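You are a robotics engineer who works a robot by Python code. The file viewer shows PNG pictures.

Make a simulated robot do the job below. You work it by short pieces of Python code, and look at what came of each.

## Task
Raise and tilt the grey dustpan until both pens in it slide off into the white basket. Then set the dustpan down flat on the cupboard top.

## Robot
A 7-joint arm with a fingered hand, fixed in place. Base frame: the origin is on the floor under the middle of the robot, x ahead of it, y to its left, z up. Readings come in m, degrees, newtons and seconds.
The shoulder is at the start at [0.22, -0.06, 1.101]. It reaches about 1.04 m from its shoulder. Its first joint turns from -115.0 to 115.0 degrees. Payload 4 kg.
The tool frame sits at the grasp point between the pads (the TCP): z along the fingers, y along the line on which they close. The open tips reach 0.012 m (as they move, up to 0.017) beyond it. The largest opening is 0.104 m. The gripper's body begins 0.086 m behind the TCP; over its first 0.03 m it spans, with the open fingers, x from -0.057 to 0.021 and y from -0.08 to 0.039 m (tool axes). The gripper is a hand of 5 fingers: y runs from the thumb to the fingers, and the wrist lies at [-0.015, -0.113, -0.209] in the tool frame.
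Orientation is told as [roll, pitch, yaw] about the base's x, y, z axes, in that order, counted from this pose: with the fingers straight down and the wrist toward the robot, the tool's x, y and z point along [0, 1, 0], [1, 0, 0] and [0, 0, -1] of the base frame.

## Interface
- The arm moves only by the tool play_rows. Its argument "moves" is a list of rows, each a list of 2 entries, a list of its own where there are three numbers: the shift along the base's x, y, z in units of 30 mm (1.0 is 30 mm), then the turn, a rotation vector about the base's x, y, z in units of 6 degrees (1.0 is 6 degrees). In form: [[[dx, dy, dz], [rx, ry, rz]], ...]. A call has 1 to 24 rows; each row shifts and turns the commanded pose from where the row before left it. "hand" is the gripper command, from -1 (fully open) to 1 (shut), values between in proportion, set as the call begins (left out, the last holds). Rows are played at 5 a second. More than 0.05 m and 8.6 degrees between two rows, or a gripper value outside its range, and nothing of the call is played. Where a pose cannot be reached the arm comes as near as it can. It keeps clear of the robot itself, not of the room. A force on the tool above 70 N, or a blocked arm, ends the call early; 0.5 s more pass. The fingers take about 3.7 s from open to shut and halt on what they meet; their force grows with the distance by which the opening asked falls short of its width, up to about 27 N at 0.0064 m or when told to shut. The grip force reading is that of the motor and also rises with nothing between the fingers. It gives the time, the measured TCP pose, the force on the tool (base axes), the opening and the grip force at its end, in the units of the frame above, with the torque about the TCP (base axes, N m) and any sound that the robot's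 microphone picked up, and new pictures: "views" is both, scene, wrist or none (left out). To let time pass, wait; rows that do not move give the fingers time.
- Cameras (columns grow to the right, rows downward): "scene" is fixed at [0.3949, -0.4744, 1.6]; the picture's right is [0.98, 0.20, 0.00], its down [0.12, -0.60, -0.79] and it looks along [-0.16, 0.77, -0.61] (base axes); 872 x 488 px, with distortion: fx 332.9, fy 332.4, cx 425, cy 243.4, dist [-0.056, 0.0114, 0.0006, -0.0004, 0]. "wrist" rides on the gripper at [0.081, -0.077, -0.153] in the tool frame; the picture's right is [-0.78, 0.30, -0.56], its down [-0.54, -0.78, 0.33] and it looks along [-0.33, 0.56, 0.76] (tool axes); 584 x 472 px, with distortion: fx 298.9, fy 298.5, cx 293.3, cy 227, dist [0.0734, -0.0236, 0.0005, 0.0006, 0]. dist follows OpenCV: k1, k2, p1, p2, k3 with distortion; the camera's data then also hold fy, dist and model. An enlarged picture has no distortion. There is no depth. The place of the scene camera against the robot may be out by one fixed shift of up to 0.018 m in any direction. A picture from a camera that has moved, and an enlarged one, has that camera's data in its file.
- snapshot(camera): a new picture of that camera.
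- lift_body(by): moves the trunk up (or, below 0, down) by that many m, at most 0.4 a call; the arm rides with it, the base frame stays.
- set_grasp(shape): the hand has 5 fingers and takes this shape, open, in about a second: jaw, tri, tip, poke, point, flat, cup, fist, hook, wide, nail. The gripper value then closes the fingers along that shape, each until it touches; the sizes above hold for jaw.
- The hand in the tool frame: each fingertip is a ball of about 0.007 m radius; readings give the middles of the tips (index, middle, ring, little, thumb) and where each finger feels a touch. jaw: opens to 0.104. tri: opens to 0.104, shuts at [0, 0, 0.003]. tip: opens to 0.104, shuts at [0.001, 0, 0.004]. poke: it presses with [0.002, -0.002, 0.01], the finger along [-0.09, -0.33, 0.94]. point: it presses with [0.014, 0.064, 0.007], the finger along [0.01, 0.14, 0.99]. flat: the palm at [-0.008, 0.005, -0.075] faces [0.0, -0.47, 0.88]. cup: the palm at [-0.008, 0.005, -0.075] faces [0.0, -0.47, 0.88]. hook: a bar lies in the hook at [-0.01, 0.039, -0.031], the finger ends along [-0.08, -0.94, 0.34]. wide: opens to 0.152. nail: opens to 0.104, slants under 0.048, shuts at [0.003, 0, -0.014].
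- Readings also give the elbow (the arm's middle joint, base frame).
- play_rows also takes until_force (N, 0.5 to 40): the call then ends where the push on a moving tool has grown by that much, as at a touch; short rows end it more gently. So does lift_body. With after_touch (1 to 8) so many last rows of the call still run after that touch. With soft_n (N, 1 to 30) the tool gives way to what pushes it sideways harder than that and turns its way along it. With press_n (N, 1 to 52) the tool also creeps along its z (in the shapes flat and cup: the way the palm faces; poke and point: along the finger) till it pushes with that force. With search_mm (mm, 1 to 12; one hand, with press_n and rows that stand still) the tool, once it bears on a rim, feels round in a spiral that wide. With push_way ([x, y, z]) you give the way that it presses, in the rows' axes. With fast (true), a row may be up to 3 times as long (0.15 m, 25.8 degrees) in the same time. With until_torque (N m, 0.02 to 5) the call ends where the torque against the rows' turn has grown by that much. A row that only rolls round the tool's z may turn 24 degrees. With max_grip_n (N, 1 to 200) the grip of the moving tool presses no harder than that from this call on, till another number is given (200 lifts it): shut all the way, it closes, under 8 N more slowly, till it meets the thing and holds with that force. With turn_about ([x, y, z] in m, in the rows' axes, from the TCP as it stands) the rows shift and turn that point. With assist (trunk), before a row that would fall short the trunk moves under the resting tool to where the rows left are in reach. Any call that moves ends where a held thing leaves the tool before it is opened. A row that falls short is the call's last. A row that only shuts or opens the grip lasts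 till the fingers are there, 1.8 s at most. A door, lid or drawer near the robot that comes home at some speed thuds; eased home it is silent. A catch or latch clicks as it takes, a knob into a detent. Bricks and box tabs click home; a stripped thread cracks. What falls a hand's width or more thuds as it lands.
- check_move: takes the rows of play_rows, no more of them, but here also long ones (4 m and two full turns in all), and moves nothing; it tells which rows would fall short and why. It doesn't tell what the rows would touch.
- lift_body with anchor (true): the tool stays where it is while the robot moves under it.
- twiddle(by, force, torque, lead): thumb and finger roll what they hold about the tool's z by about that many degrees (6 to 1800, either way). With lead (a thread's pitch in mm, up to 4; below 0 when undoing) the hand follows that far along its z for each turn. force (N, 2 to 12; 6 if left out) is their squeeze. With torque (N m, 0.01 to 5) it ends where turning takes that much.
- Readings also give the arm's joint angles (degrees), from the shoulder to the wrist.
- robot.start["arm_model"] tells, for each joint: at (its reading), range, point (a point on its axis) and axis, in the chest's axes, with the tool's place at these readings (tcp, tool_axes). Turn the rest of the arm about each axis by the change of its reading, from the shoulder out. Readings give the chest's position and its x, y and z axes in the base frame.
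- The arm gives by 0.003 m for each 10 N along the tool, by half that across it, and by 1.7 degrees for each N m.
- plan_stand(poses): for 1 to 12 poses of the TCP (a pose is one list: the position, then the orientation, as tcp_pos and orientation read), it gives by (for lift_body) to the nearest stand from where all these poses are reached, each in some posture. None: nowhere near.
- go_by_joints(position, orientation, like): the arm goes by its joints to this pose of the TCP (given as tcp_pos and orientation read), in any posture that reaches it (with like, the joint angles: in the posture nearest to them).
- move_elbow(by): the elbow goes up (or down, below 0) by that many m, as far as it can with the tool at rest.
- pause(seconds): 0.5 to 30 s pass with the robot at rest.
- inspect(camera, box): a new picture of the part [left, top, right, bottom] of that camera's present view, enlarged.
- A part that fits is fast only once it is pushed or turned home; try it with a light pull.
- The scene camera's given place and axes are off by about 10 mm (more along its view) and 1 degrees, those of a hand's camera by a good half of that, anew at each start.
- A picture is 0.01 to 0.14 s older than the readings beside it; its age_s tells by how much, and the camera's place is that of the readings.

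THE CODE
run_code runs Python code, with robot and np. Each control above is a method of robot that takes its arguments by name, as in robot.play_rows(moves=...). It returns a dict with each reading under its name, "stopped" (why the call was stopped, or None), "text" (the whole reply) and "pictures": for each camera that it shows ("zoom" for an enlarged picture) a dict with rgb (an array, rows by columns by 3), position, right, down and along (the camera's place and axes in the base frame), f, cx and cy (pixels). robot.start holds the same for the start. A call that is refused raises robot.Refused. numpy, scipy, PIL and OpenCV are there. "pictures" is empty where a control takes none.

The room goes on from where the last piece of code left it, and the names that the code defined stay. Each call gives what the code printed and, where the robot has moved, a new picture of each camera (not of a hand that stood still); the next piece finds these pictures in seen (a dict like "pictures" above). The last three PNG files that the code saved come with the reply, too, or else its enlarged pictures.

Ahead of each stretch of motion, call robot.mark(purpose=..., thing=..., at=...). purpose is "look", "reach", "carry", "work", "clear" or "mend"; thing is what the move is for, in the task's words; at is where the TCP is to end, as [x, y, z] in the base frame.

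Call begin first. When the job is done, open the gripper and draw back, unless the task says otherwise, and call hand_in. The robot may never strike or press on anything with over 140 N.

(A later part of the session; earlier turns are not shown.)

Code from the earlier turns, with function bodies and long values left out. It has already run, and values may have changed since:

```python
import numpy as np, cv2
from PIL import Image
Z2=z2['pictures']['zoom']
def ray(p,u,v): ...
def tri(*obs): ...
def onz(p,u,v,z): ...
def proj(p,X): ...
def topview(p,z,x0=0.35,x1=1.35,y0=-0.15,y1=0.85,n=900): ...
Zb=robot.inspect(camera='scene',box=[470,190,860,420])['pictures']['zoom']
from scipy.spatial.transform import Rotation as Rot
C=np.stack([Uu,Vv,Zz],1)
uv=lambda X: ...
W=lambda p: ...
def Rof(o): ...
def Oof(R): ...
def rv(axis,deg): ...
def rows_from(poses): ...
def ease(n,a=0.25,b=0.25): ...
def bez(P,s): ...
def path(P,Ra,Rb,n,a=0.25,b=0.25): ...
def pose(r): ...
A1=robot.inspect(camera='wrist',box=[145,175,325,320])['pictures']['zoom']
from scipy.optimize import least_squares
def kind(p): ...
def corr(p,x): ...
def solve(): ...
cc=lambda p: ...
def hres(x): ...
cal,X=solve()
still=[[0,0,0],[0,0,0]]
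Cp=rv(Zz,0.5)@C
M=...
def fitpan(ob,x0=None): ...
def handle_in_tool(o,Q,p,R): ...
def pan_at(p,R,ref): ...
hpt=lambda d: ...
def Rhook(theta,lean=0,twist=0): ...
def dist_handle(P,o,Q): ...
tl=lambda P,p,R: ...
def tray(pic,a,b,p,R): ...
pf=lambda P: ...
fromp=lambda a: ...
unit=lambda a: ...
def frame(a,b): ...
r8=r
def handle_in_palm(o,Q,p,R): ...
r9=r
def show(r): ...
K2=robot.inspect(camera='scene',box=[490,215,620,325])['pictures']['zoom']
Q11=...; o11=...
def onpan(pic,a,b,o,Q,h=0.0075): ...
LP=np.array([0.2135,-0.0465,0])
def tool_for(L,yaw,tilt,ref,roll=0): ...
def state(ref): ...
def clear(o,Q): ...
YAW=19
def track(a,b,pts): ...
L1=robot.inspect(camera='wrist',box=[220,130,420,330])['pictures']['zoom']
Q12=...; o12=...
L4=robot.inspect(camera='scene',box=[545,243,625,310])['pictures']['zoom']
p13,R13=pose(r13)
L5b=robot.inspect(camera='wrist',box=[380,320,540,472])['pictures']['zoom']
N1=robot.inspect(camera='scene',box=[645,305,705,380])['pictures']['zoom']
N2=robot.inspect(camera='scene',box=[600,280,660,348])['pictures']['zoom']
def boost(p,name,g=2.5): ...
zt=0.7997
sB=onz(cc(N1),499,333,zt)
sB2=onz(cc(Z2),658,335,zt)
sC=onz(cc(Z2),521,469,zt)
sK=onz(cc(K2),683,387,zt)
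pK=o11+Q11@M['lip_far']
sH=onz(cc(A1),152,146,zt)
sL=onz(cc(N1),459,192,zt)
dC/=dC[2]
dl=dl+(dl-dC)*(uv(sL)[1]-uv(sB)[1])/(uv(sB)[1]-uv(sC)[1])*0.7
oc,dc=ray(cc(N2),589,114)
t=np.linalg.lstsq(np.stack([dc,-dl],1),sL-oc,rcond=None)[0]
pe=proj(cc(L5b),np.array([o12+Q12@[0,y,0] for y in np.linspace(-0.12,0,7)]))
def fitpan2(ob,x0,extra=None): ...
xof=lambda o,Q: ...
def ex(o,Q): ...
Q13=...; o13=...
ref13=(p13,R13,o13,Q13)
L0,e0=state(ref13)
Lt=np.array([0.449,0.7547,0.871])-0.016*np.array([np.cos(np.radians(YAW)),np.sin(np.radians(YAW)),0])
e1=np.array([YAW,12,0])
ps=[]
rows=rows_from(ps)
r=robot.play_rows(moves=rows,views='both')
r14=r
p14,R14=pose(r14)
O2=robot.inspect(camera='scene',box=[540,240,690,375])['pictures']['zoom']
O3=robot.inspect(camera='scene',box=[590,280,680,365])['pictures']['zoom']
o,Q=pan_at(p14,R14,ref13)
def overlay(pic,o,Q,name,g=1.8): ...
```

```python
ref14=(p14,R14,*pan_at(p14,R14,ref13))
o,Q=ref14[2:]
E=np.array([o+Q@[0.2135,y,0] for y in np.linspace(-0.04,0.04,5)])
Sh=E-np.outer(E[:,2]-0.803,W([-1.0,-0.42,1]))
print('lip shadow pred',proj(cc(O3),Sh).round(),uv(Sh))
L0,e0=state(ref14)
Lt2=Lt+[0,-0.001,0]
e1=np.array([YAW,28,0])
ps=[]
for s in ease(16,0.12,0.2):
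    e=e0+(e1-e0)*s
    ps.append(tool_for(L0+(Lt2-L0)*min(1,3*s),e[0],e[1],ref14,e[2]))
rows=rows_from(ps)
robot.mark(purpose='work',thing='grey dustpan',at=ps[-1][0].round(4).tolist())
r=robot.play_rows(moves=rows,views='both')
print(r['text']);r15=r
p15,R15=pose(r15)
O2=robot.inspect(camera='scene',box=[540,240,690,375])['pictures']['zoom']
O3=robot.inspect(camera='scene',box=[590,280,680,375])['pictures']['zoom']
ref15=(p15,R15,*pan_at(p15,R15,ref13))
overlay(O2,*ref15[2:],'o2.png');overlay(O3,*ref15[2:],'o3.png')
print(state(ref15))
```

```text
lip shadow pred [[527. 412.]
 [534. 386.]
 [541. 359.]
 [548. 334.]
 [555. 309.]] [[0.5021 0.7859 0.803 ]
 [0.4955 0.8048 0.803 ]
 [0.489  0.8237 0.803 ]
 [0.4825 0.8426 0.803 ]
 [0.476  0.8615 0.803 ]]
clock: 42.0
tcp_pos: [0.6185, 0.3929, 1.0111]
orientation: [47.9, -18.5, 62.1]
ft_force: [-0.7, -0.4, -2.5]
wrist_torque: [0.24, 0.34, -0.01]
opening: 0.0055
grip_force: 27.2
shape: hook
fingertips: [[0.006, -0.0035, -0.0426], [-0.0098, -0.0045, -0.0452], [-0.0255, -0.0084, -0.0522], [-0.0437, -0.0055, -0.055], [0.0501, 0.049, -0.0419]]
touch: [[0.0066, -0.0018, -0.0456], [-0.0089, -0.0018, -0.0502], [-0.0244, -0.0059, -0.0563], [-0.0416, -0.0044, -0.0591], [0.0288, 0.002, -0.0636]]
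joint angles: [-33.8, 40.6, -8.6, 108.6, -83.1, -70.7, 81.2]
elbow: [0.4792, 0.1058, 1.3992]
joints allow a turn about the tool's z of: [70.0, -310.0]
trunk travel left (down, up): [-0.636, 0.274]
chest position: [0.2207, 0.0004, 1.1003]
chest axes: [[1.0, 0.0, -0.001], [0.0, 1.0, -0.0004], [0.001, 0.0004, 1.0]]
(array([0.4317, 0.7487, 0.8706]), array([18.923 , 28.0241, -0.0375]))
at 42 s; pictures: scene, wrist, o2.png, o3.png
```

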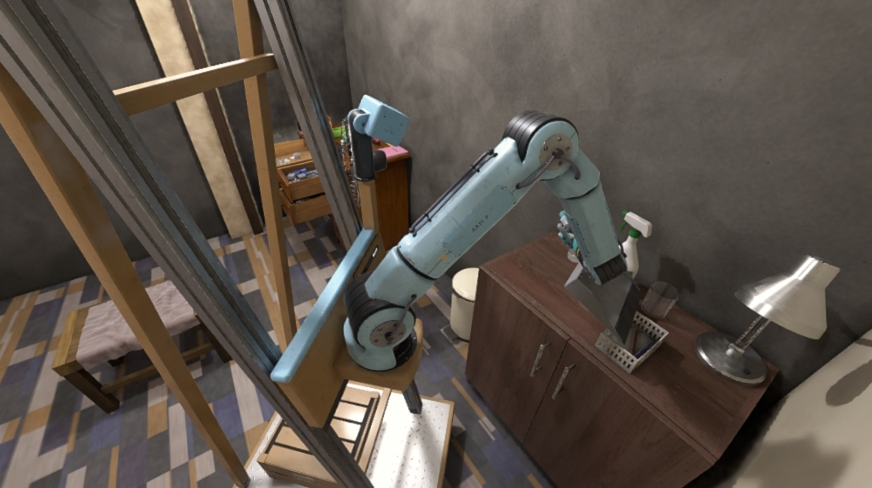

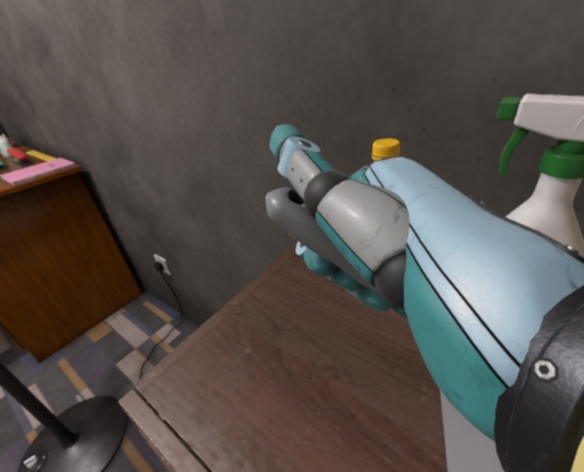

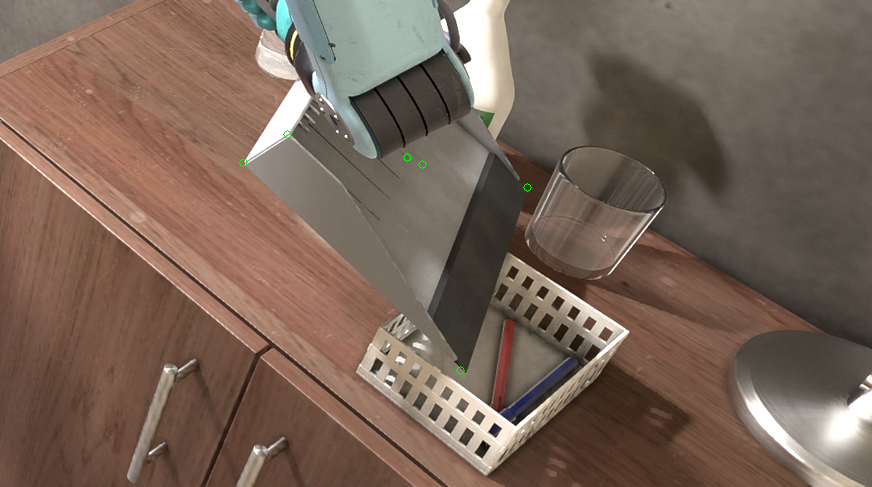

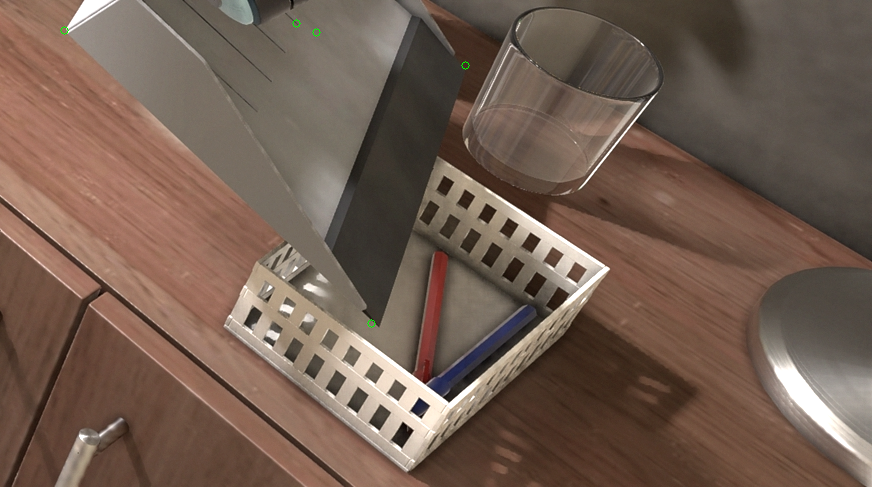

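```python
O4=robot.inspect(camera='scene',box=[600,280,660,350])['pictures']['zoom']
O5=robot.inspect(camera='scene',box=[555,255,610,305])['pictures']['zoom']
O1=robot.inspect(camera='wrist',box=[220,130,420,330])['pictures']['zoom']
O6=robot.inspect(camera='wrist',box=[380,320,540,472])['pictures']['zoom']
overlay(O4,*ref15[2:],'o4.png',2.5);overlay(O5,*ref15[2:],'o5.png',1.4)
Image.fromarray(np.hstack([O1['rgb'],O6['rgb']])).save('o6.png')
```

```text
at 42 s; pictures: o4.png, o5.png, o6.png
```

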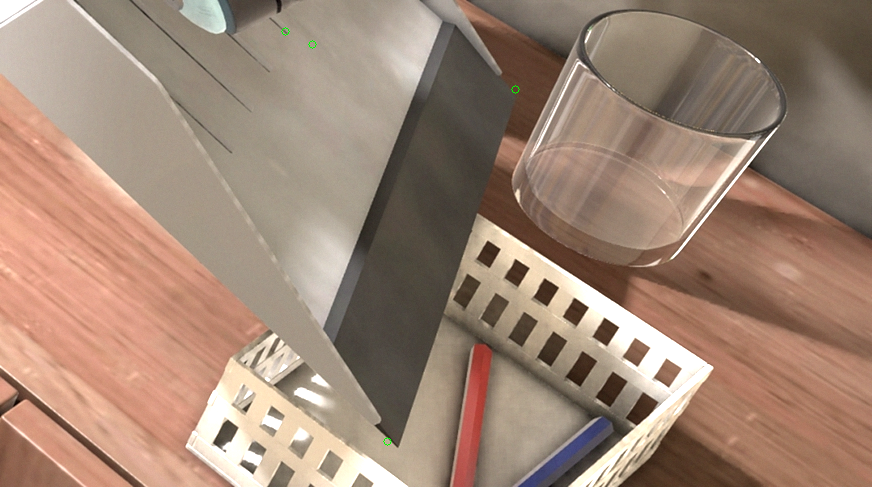

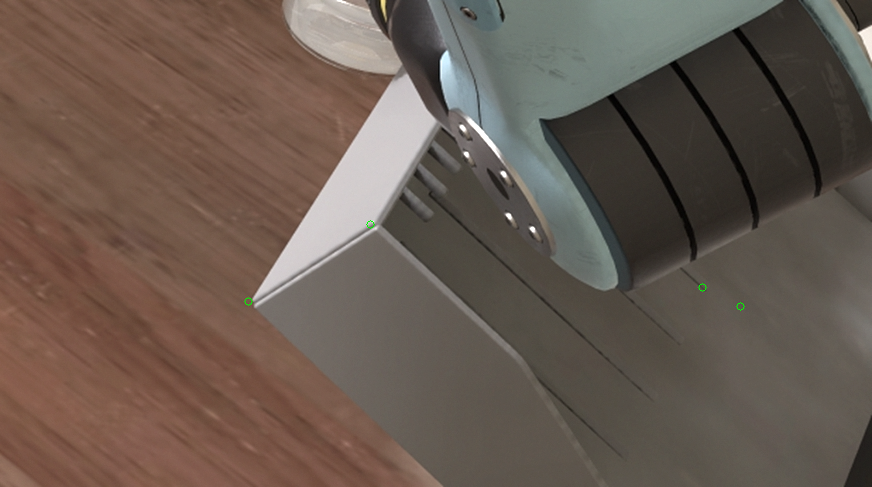

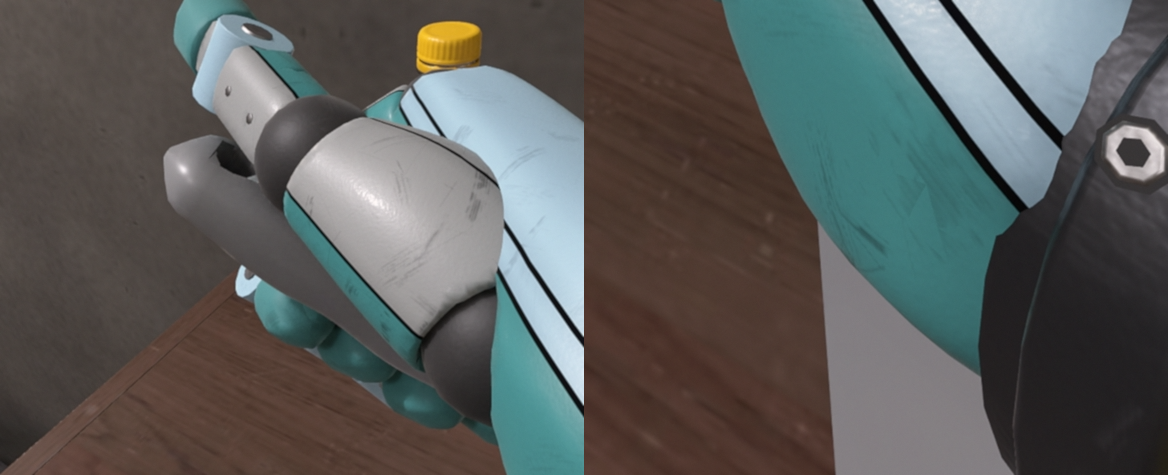

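```python
op,Qp=ref15[2:]
def ex(o,Q):
    e=proj(cc(O6),np.array([o+Q@[0,-0.005,0],o+Q@[0,-0.05,0]]))
    return list(((o+Q@hpt(0.1))-(op+Qp@hpt(0.1)))/0.001)+list(((o+Q@hpt(0.03))-(op+Qp@hpt(0.03)))/0.001)+[(np.interp(350,e[:,1],e[:,0])-243)/6]
o15,Q15=fitpan2([(O5,'bt_near',377,226),(O5,'bb_near',252,305),(O4,'lip_near',398,447),(O4,'lip_far',513,86)],xof(op,Qp),ex)
ref15=(p15,R15,o15,Q15)
L0,e0=state(ref15)
Lhome=uv(W([0.052,0.770,0.7997])+Cp@LP)
Lh=Lhome+[0,0,0.016]
e1=np.array([0.5,0,0])
ps=[]
for s in ease(18,0.2,0.35):
    L=bez([L0,[0.385,0.725,0.895],[0.29,0.715,0.885],Lh],s)
    e=e0+(e1-e0)*np.array([s,1-(1-s)**1.4,min(1,2*s)])
    ps.append(tool_for(L,e[0],e[1],ref15,e[2]))
    print(round(s,2),uv(ps[-1][0]),clear(*pan_at(*ps[-1],ref15)))
rows=rows_from(ps)
chk=robot.check_move(moves=rows+rows_from([ps[-1],tool_for(Lhome,0.5,0,ref15)]))['text'];print(chk)
Pe_,Re_=tool_for(Lhome,0.5,0,ref15)
print('open tips',uv(Pe_+np.array(r8['fingertips'])@Re_.T),'mid',uv(Pe_+np.array(r9['fingertips'])@Re_.T),'cam',uv(Pe_+Re_@[0.081,-0.077,-0.153]))
assert chk.startswith('every') and min(clear(*pan_at(*p,ref15)).min() for p in ps)>0.008
robot.mark(purpose='carry',thing='grey dustpan',at=Pe_.round(4).tolist())
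r=robot.play_rows(moves=rows,views='both')
print(r['text']);r16=r
p16,R16=pose(r16)
T1=robot.inspect(camera='wrist',box=[380,320,540,472])['pictures']['zoom']
T2=robot.inspect(camera='scene',box=[490,215,620,325])['pictures']['zoom']
T3=robot.inspect(camera='scene',box=[590,295,680,378])['pictures']['zoom']
ref16=(p16,R16,*pan_at(p16,R16,ref15))
overlay(T2,*ref16[2:],'t2.png');boost(T3,'t3.png',1.2)
print(state(ref16))
for k in M: print(k,proj(cc(T2),ref16[2]+ref16[3]@M[k])[0].round())
```

```text
res [ 0.1 -0.1  1.3 -0.1 -0.8 -3.4  0.5  0.4 -0.3 -0.9 -0.6  0.1 -0.5 -0.3 -0.6] 
lip [0.4327 0.7505 0.8713] yaw,pitch,roll [19.5191 27.7816 -0.3839]
0.0 [0.1508 0.7171 1.0111] [0.0211 0.0303 0.114  0.0128 0.0703]
0.01 [0.1482 0.7169 1.0099] [0.0222 0.0302 0.113  0.0136 0.0711]
0.04 [0.1403 0.7166 1.006 ] [0.0255 0.0305 0.11   0.0157 0.0732]
0.1 [0.1271 0.7166 0.9991] [0.0314 0.0306 0.1049 0.0188 0.0763]
0.17 [0.1083 0.7175 0.9886] [0.0402 0.0306 0.0978 0.0222 0.0797]
0.25 [0.089  0.7195 0.9768] [0.0499 0.0304 0.0909 0.0244 0.0818]
0.32 [0.0699 0.7226 0.9639] [0.0599 0.03   0.0847 0.0255 0.0825]
0.4 [0.0514 0.7265 0.95  ] [0.0701 0.0297 0.0792 0.0324 0.0817]
0.48 [0.0338 0.7314 0.9351] [0.0802 0.0311 0.0738 0.0443 0.0794]
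0.55 [0.0172 0.7371 0.9191] [0.09   0.0323 0.0684 0.0579 0.0754]
0.63 [0.002  0.7436 0.9022] [0.0991 0.033  0.063  0.0719 0.0697]
0.71 [-0.0116  0.7509  0.8844] [0.1072 0.0331 0.0576 0.0859 0.0622]
0.78 [-0.0234  0.7588  0.8658] [0.114  0.0326 0.0522 0.0992 0.0529]
0.85 [-0.0319  0.7664  0.849 ] [0.1187 0.0318 0.0474 0.1097 0.0432]
0.9 [-0.0377  0.7729  0.835 ] [0.1215 0.0307 0.0433 0.1172 0.0342]
0.95 [-0.0413  0.7783  0.8241] [0.1229 0.0297 0.04   0.1222 0.0265]
0.98 [-0.0434  0.7822  0.8165] [0.1235 0.0289 0.0375 0.1254 0.0206]
0.99 [-0.0444  0.7846  0.8121] [0.1237 0.0283 0.036  0.1271 0.017 ]
1.0 [-0.0448  0.7854  0.8107] [0.1237 0.0281 0.0355 0.1277 0.0157]
every row is in reach
fingertips at the last pose, as now bent (base frame): [[0.527, 0.563, 0.833], [0.54, 0.553, 0.831], [0.551, 0.539, 0.831], [0.567, 0.532, 0.829], [0.522, 0.625, 0.862]]
open tips [[-0.0506  0.8108  0.8225]
 [-0.037   0.8193  0.8124]
 [-0.0172  0.8181  0.8096]
 [ 0.0054  0.8083  0.8134]
 [-0.0821  0.8094  0.8627]] mid [[-0.0423  0.7873  0.8279]
 [-0.0283  0.7963  0.8191]
 [-0.0108  0.7937  0.8164]
 [ 0.0088  0.7988  0.8182]
 [-0.0782  0.8127  0.8613]] cam [-0.0551  0.658   0.9346]
clock: 46.2
tcp_pos: [0.5301, 0.5812, 0.8097]
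orientation: [18.9, -17.6, 52.4]
ft_force: [0.2, -0.9, -2.6]
wrist_torque: [0.39, 0.26, 0.01]
opening: 0.0055
grip_force: 26.2
shape: hook
fingertips: [[0.006, -0.0035, -0.0426], [-0.0098, -0.0045, -0.0452], [-0.0255, -0.0084, -0.0522], [-0.0437, -0.0055, -0.055], [0.0501, 0.049, -0.0419]]
touch: [[0.007, -0.0015, -0.0456], [-0.0089, -0.0018, -0.0498], [-0.025, -0.0077, -0.0555], [-0.0419, -0.0043, -0.059], [0.0293, 0.0021, -0.0642]]
joint angles: [-67.8, 56.9, -11.0, 105.1, -18.4, -41.5, 38.8]
elbow: [0.3706, 0.2876, 1.2987]
joints allow a turn about the tool's z of: [200.0, -330.0]
trunk travel left (down, up): [-0.636, 0.274]
chest position: [0.2205, 0.001, 1.1004]
chest axes: [[1.0, 0.0, -0.0009], [0.0, 1.0, -0.0009], [0.0009, 0.0009, 1.0]]
(array([0.2652, 0.7267, 0.8134]), array([0.775 , 0.2272, 0.094 ]))
hole [235.  95.]
bt_far [431. 125.]
bt_near [225. 228.]
bb_near [215. 273.]
bb_far [416. 169.]
lip_far [640. 313.]
lip_near [434. 447.]
knee_near [272. 264.]
hend [222.  92.]
blue [444. 275.]
red [462. 281.]
at 46 s; pictures: scene, wrist, t2.png, t3.png
```

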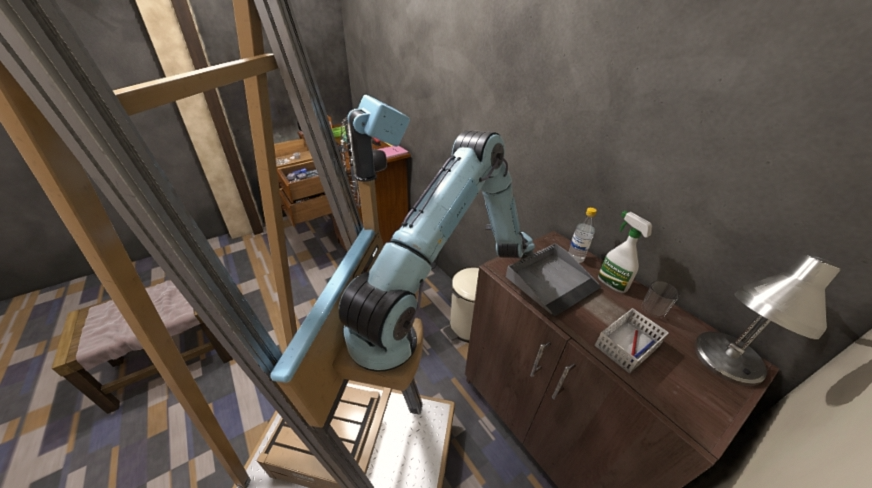

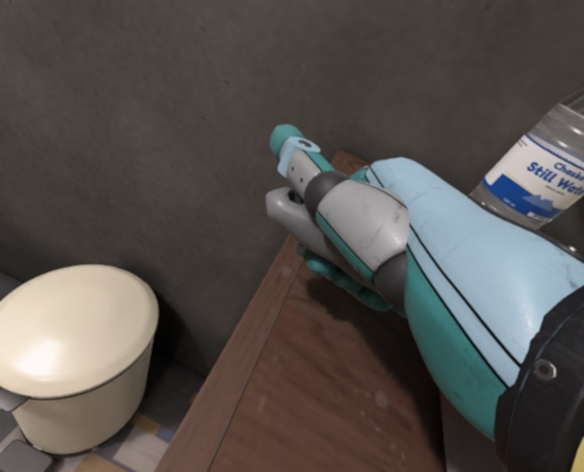

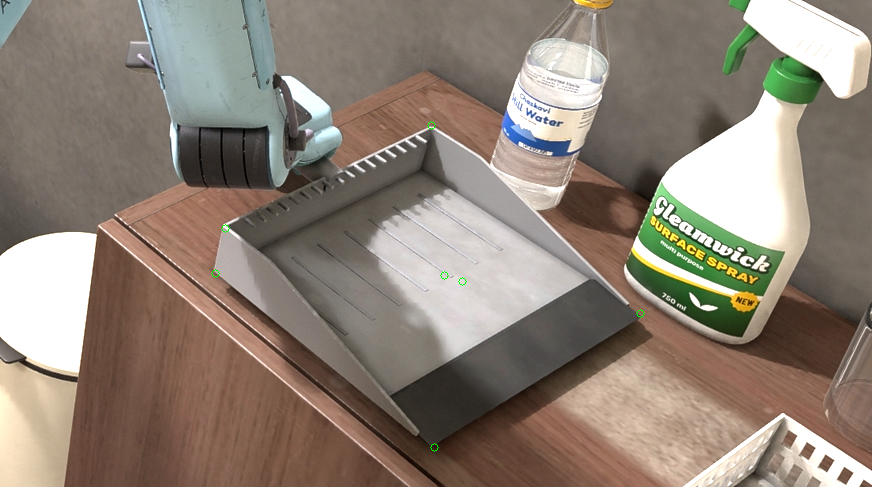

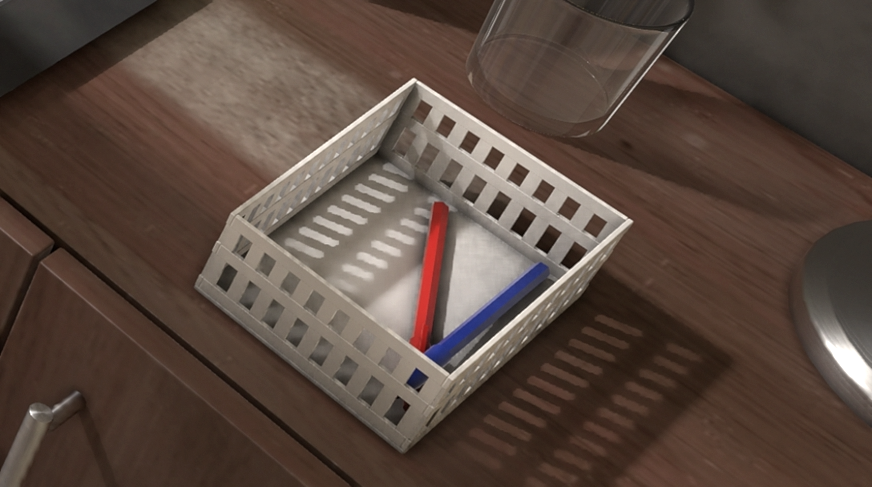

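```python
Pe_,Re_=tool_for(Lhome+[0,0,-0.003],0.7,0,ref16)
robot.mark(purpose='carry',thing='grey dustpan',at=(Pe_+[0,0,0.003]).round(4).tolist())
r=robot.play_rows(moves=rows_from(path([p16,Pe_],R16,Re_,8,0,0.8)),until_force=2.5,views='both')
print(r['text']);r17=r
p17,R17=pose(r17)
ref17=(p17,R17,*pan_at(p17,R17,ref15))
print(state(ref17),uv(ref17[2]))
T2=robot.inspect(camera='scene',box=[490,215,620,325])['pictures']['zoom']
overlay(T2,*ref17[2:],'t2.png')
```

```text
clock: 48.2
tcp_pos: [0.5321, 0.5794, 0.7923]
orientation: [18.2, -17.4, 52.5]
ft_force: [-0.1, -0.3, -0.7]
wrist_torque: [0.22, 0.11, 0.01]
opening: 0.0054
grip_force: 27.0
shape: hook
fingertips: [[0.006, -0.0035, -0.0426], [-0.0098, -0.0045, -0.0452], [-0.0255, -0.0084, -0.0522], [-0.0437, -0.0055, -0.055], [0.0504, 0.0469, -0.0429]]
touch: [[0.0074, -0.0018, -0.0452], [-0.009, -0.002, -0.0501], [-0.0248, -0.0064, -0.0554], [-0.0423, -0.0038, -0.0587], [0.0277, 0.0021, -0.0641]]
joint angles: [-67.8, 58.7, -11.1, 104.3, -17.5, -42.1, 37.9]
elbow: [0.3697, 0.2929, 1.2859]
joints allow a turn about the tool's z of: [200.0, -330.0]
trunk travel left (down, up): [-0.636, 0.274]
chest position: [0.2205, 0.0009, 1.1004]
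chest axes: [[1.0, 0.0, -0.0008], [0.0, 1.0, -0.0008], [0.0008, 0.0008, 1.0]]
(array([0.2677, 0.7263, 0.7998]), array([ 0.6648, -0.4606, -0.018 ])) [0.0537 0.7703 0.7981]
at 48 s; pictures: scene, wrist, t2.png
```

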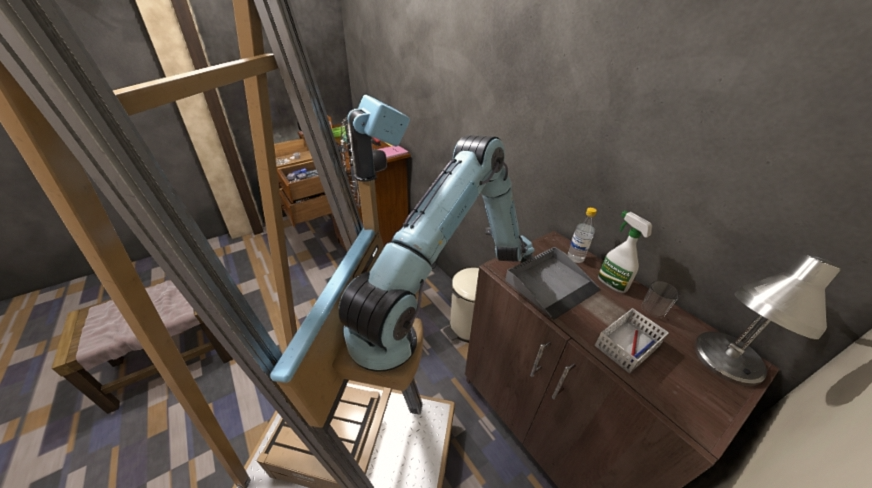

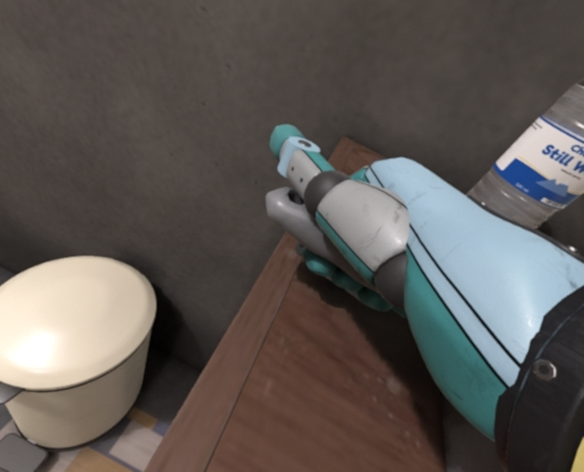

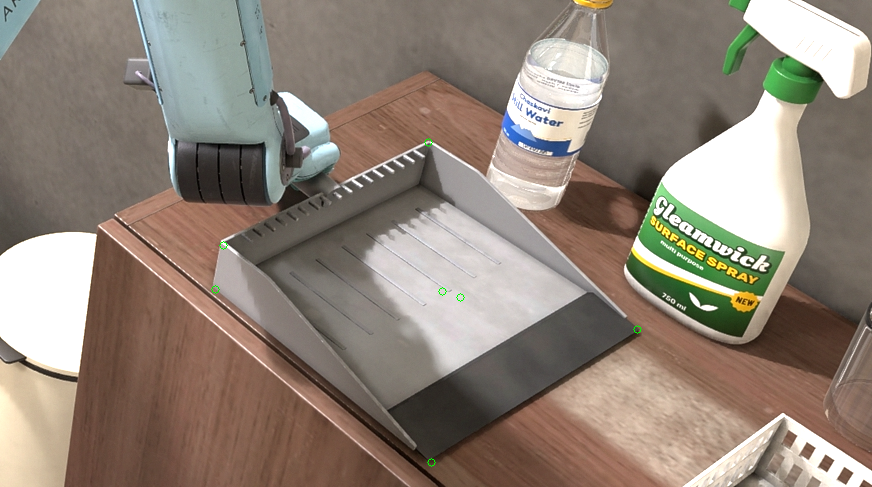

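```python
Pr=p17+W([0,0.004,0.008])
Pend=p17+W([-0.05,-0.06,0.20])
robot.mark(purpose='clear',thing='grey dustpan',at=Pend.round(4).tolist())
rows=[still]*5+rows_from(path([p17,Pr],R17,R17,8,0.3,0))
# first rows move a hair so that they keep their own timing
for i in range(5): rows[i]=[[0,0,0.005],[0,0,0]]
r=robot.play_rows(moves=rows,hand=-0.8,views='both')
print(r['text']);r18=r
p18,R18=pose(r18)
T2=robot.inspect(camera='scene',box=[490,215,620,325])['pictures']['zoom']
overlay(T2,*ref17[2:],'t2.png')
print(uv(p18+np.array(r18['fingertips'])@R18.T))
```

```text
clock: 51.8
tcp_pos: [0.5327, 0.581, 0.7996]
orientation: [19.0, -17.3, 52.4]
ft_force: [-0.3, 0.4, 0.1]
wrist_torque: [-0.01, 0.0, 0.02]
opening: 0.0359
grip_force: 0.1
shape: hook
fingertips: [[0.0083, 0.0275, -0.0192], [-0.0098, 0.0309, -0.0132], [-0.0284, 0.0252, -0.0176], [-0.0458, 0.0158, -0.0331], [0.0497, 0.0481, -0.0414]]
joint angles: [-67.9, 58.2, -11.6, 104.1, -18.9, -41.7, 39.8]
elbow: [0.3683, 0.2904, 1.2897]
joints allow a turn about the tool's z of: [200.0, -330.0]
trunk travel left (down, up): [-0.636, 0.274]
chest position: [0.2204, 0.0009, 1.1007]
chest axes: [[1.0, 0.0, -0.0008], [0.0, 1.0, -0.0008], [0.0008, 0.0008, 1.0]]
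[[-0.0482  0.8067  0.8277]
 [-0.0341  0.8154  0.8177]
 [-0.0146  0.8133  0.8142]
 [ 0.0083  0.8048  0.8199]
 [-0.0811  0.8115  0.8667]]
at 52 s; pictures: scene, wrist, t2.png
```

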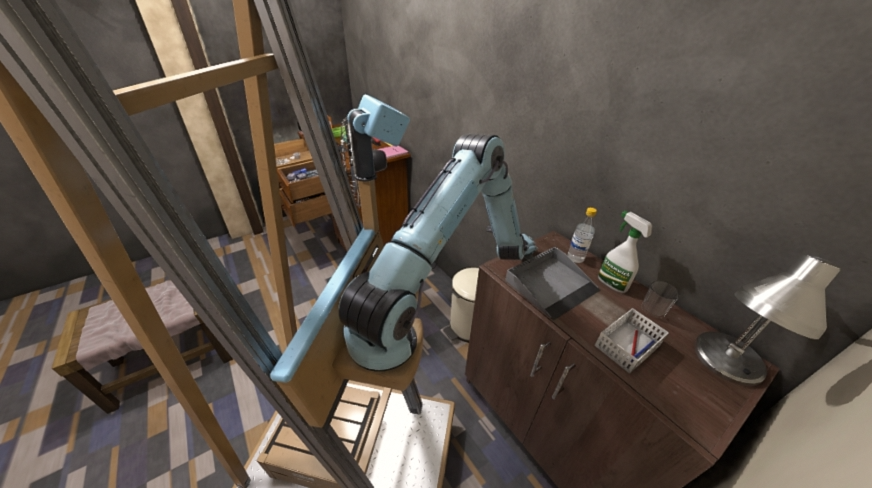

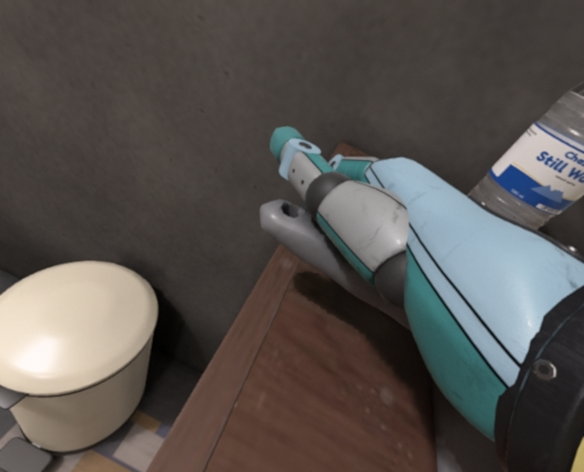

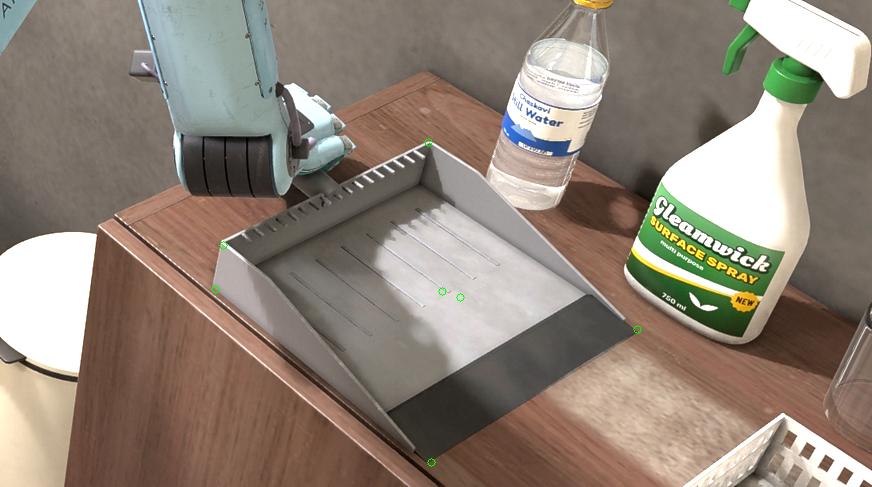

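```python
ps=path([p18,p18+W([0,0.008,0.09]),p18+W([0,0.005,0.15]),Pend],R18,R18,10,0.3,0.3)
for p,R in ps: print(dist_handle(p+np.array(r18['fingertips'])@R.T,*ref17[2:]).min()-0.021,end=' ')
r=robot.play_rows(moves=rows_from(ps),hand=-1,views='both')
print(r['text'])
U1=robot.inspect(camera='scene',box=[470,190,860,420])['pictures']['zoom']
U2=robot.inspect(camera='scene',box=[590,295,680,378])['pictures']['zoom']
Image.fromarray(np.vstack([Zb['rgb'],U1['rgb']])).save('u1.png')
Image.fromarray(np.clip(np.abs(U1['rgb'].astype(int)-Zb['rgb'])*3,0,255).astype(np.uint8)).save('diff.png')
boost(U2,'u2.png',1.1)
```

```text
0.02089814488520182 0.01824849307729887 0.01590028782390353 0.027734131602520768 0.04986468510539663 0.07091604429641829 0.09084593304686137 0.10935157115021472 0.12437125402128608 0.13365359944906263 0.1368543624743963 clock: 54.1
tcp_pos: [0.4556, 0.5737, 0.9944]
orientation: [19.0, -17.3, 52.2]
ft_force: [-0.1, 0.0, -0.5]
wrist_torque: [-0.02, -0.03, 0.02]
opening: 0.0399
grip_force: 0.1
shape: hook
fingertips: [[0.008, 0.0336, -0.0158], [-0.0099, 0.0365, -0.0105], [-0.0284, 0.0304, -0.0153], [-0.0471, 0.0209, -0.0304], [0.0497, 0.0481, -0.0414]]
joint angles: [-76.0, 32.2, -12.1, 115.6, -16.8, -25.9, 39.8]
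elbow: [0.2879, 0.1875, 1.4396]
joints allow a turn about the tool's z of: [10.0, -220.0]
trunk travel left (down, up): [-0.636, 0.274]
chest position: [0.2208, -0.0001, 1.1003]
chest axes: [[1.0, -0.0001, -0.0007], [0.0001, 1.0, -0.0007], [0.0007, 0.0007, 1.0]]
at 54 s; pictures: scene, wrist, u1.png, diff.png, u2.png
```

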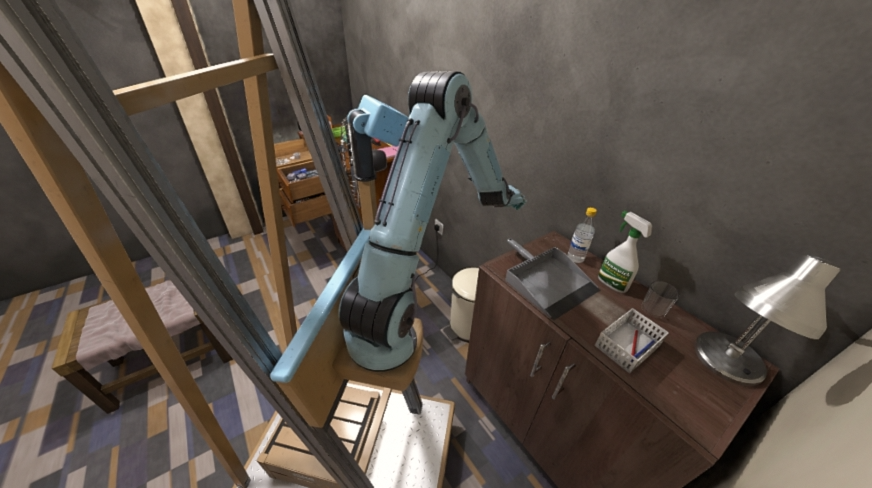

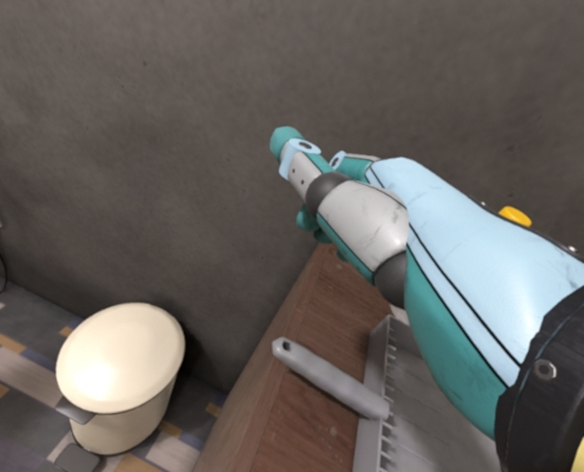

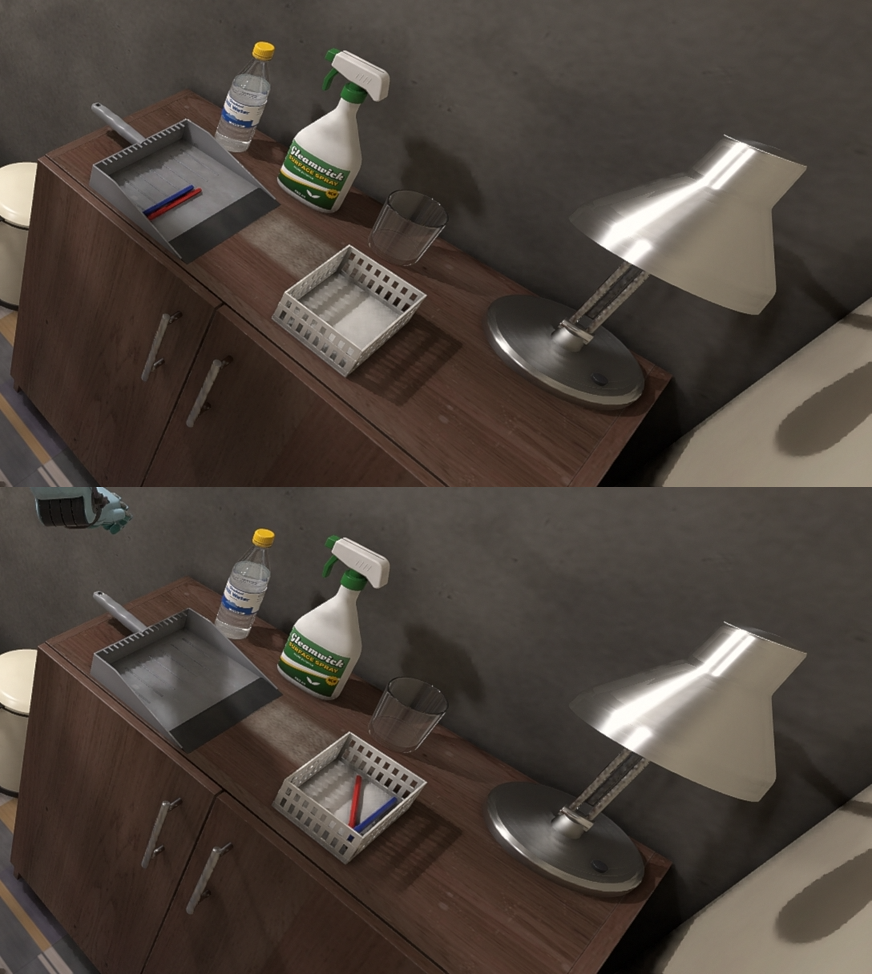

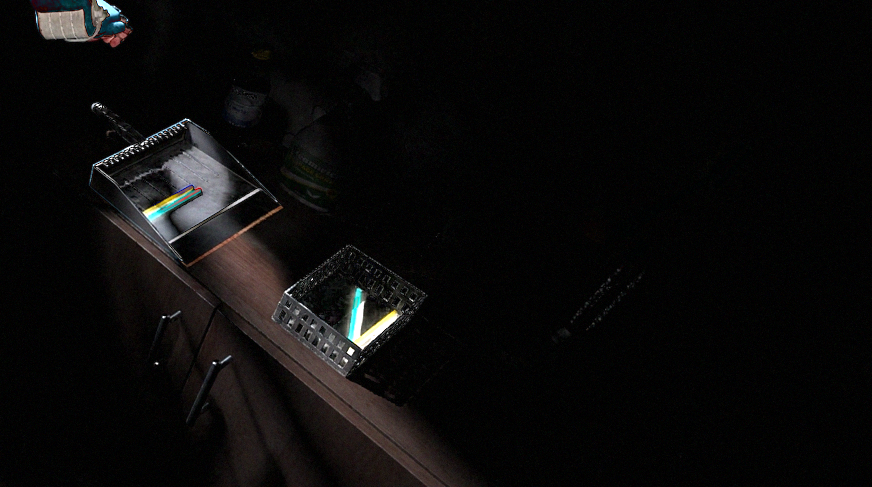

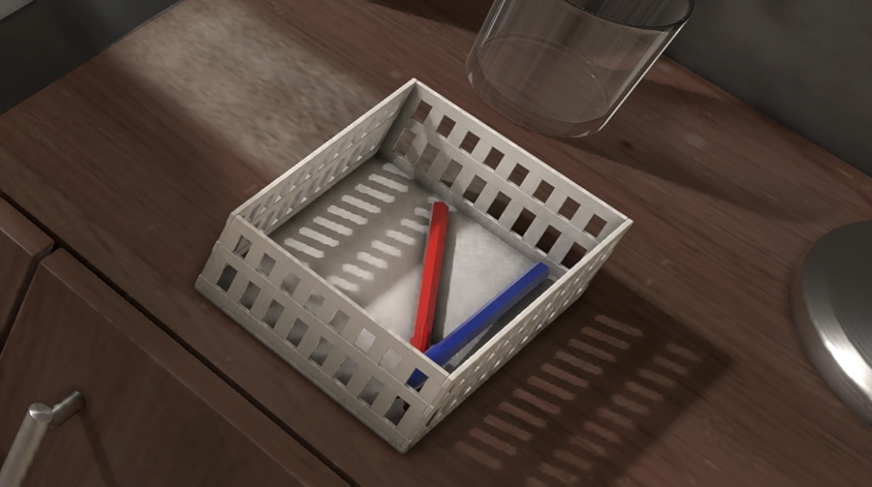

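Request:
hand_in()

```text
Handed in.
```

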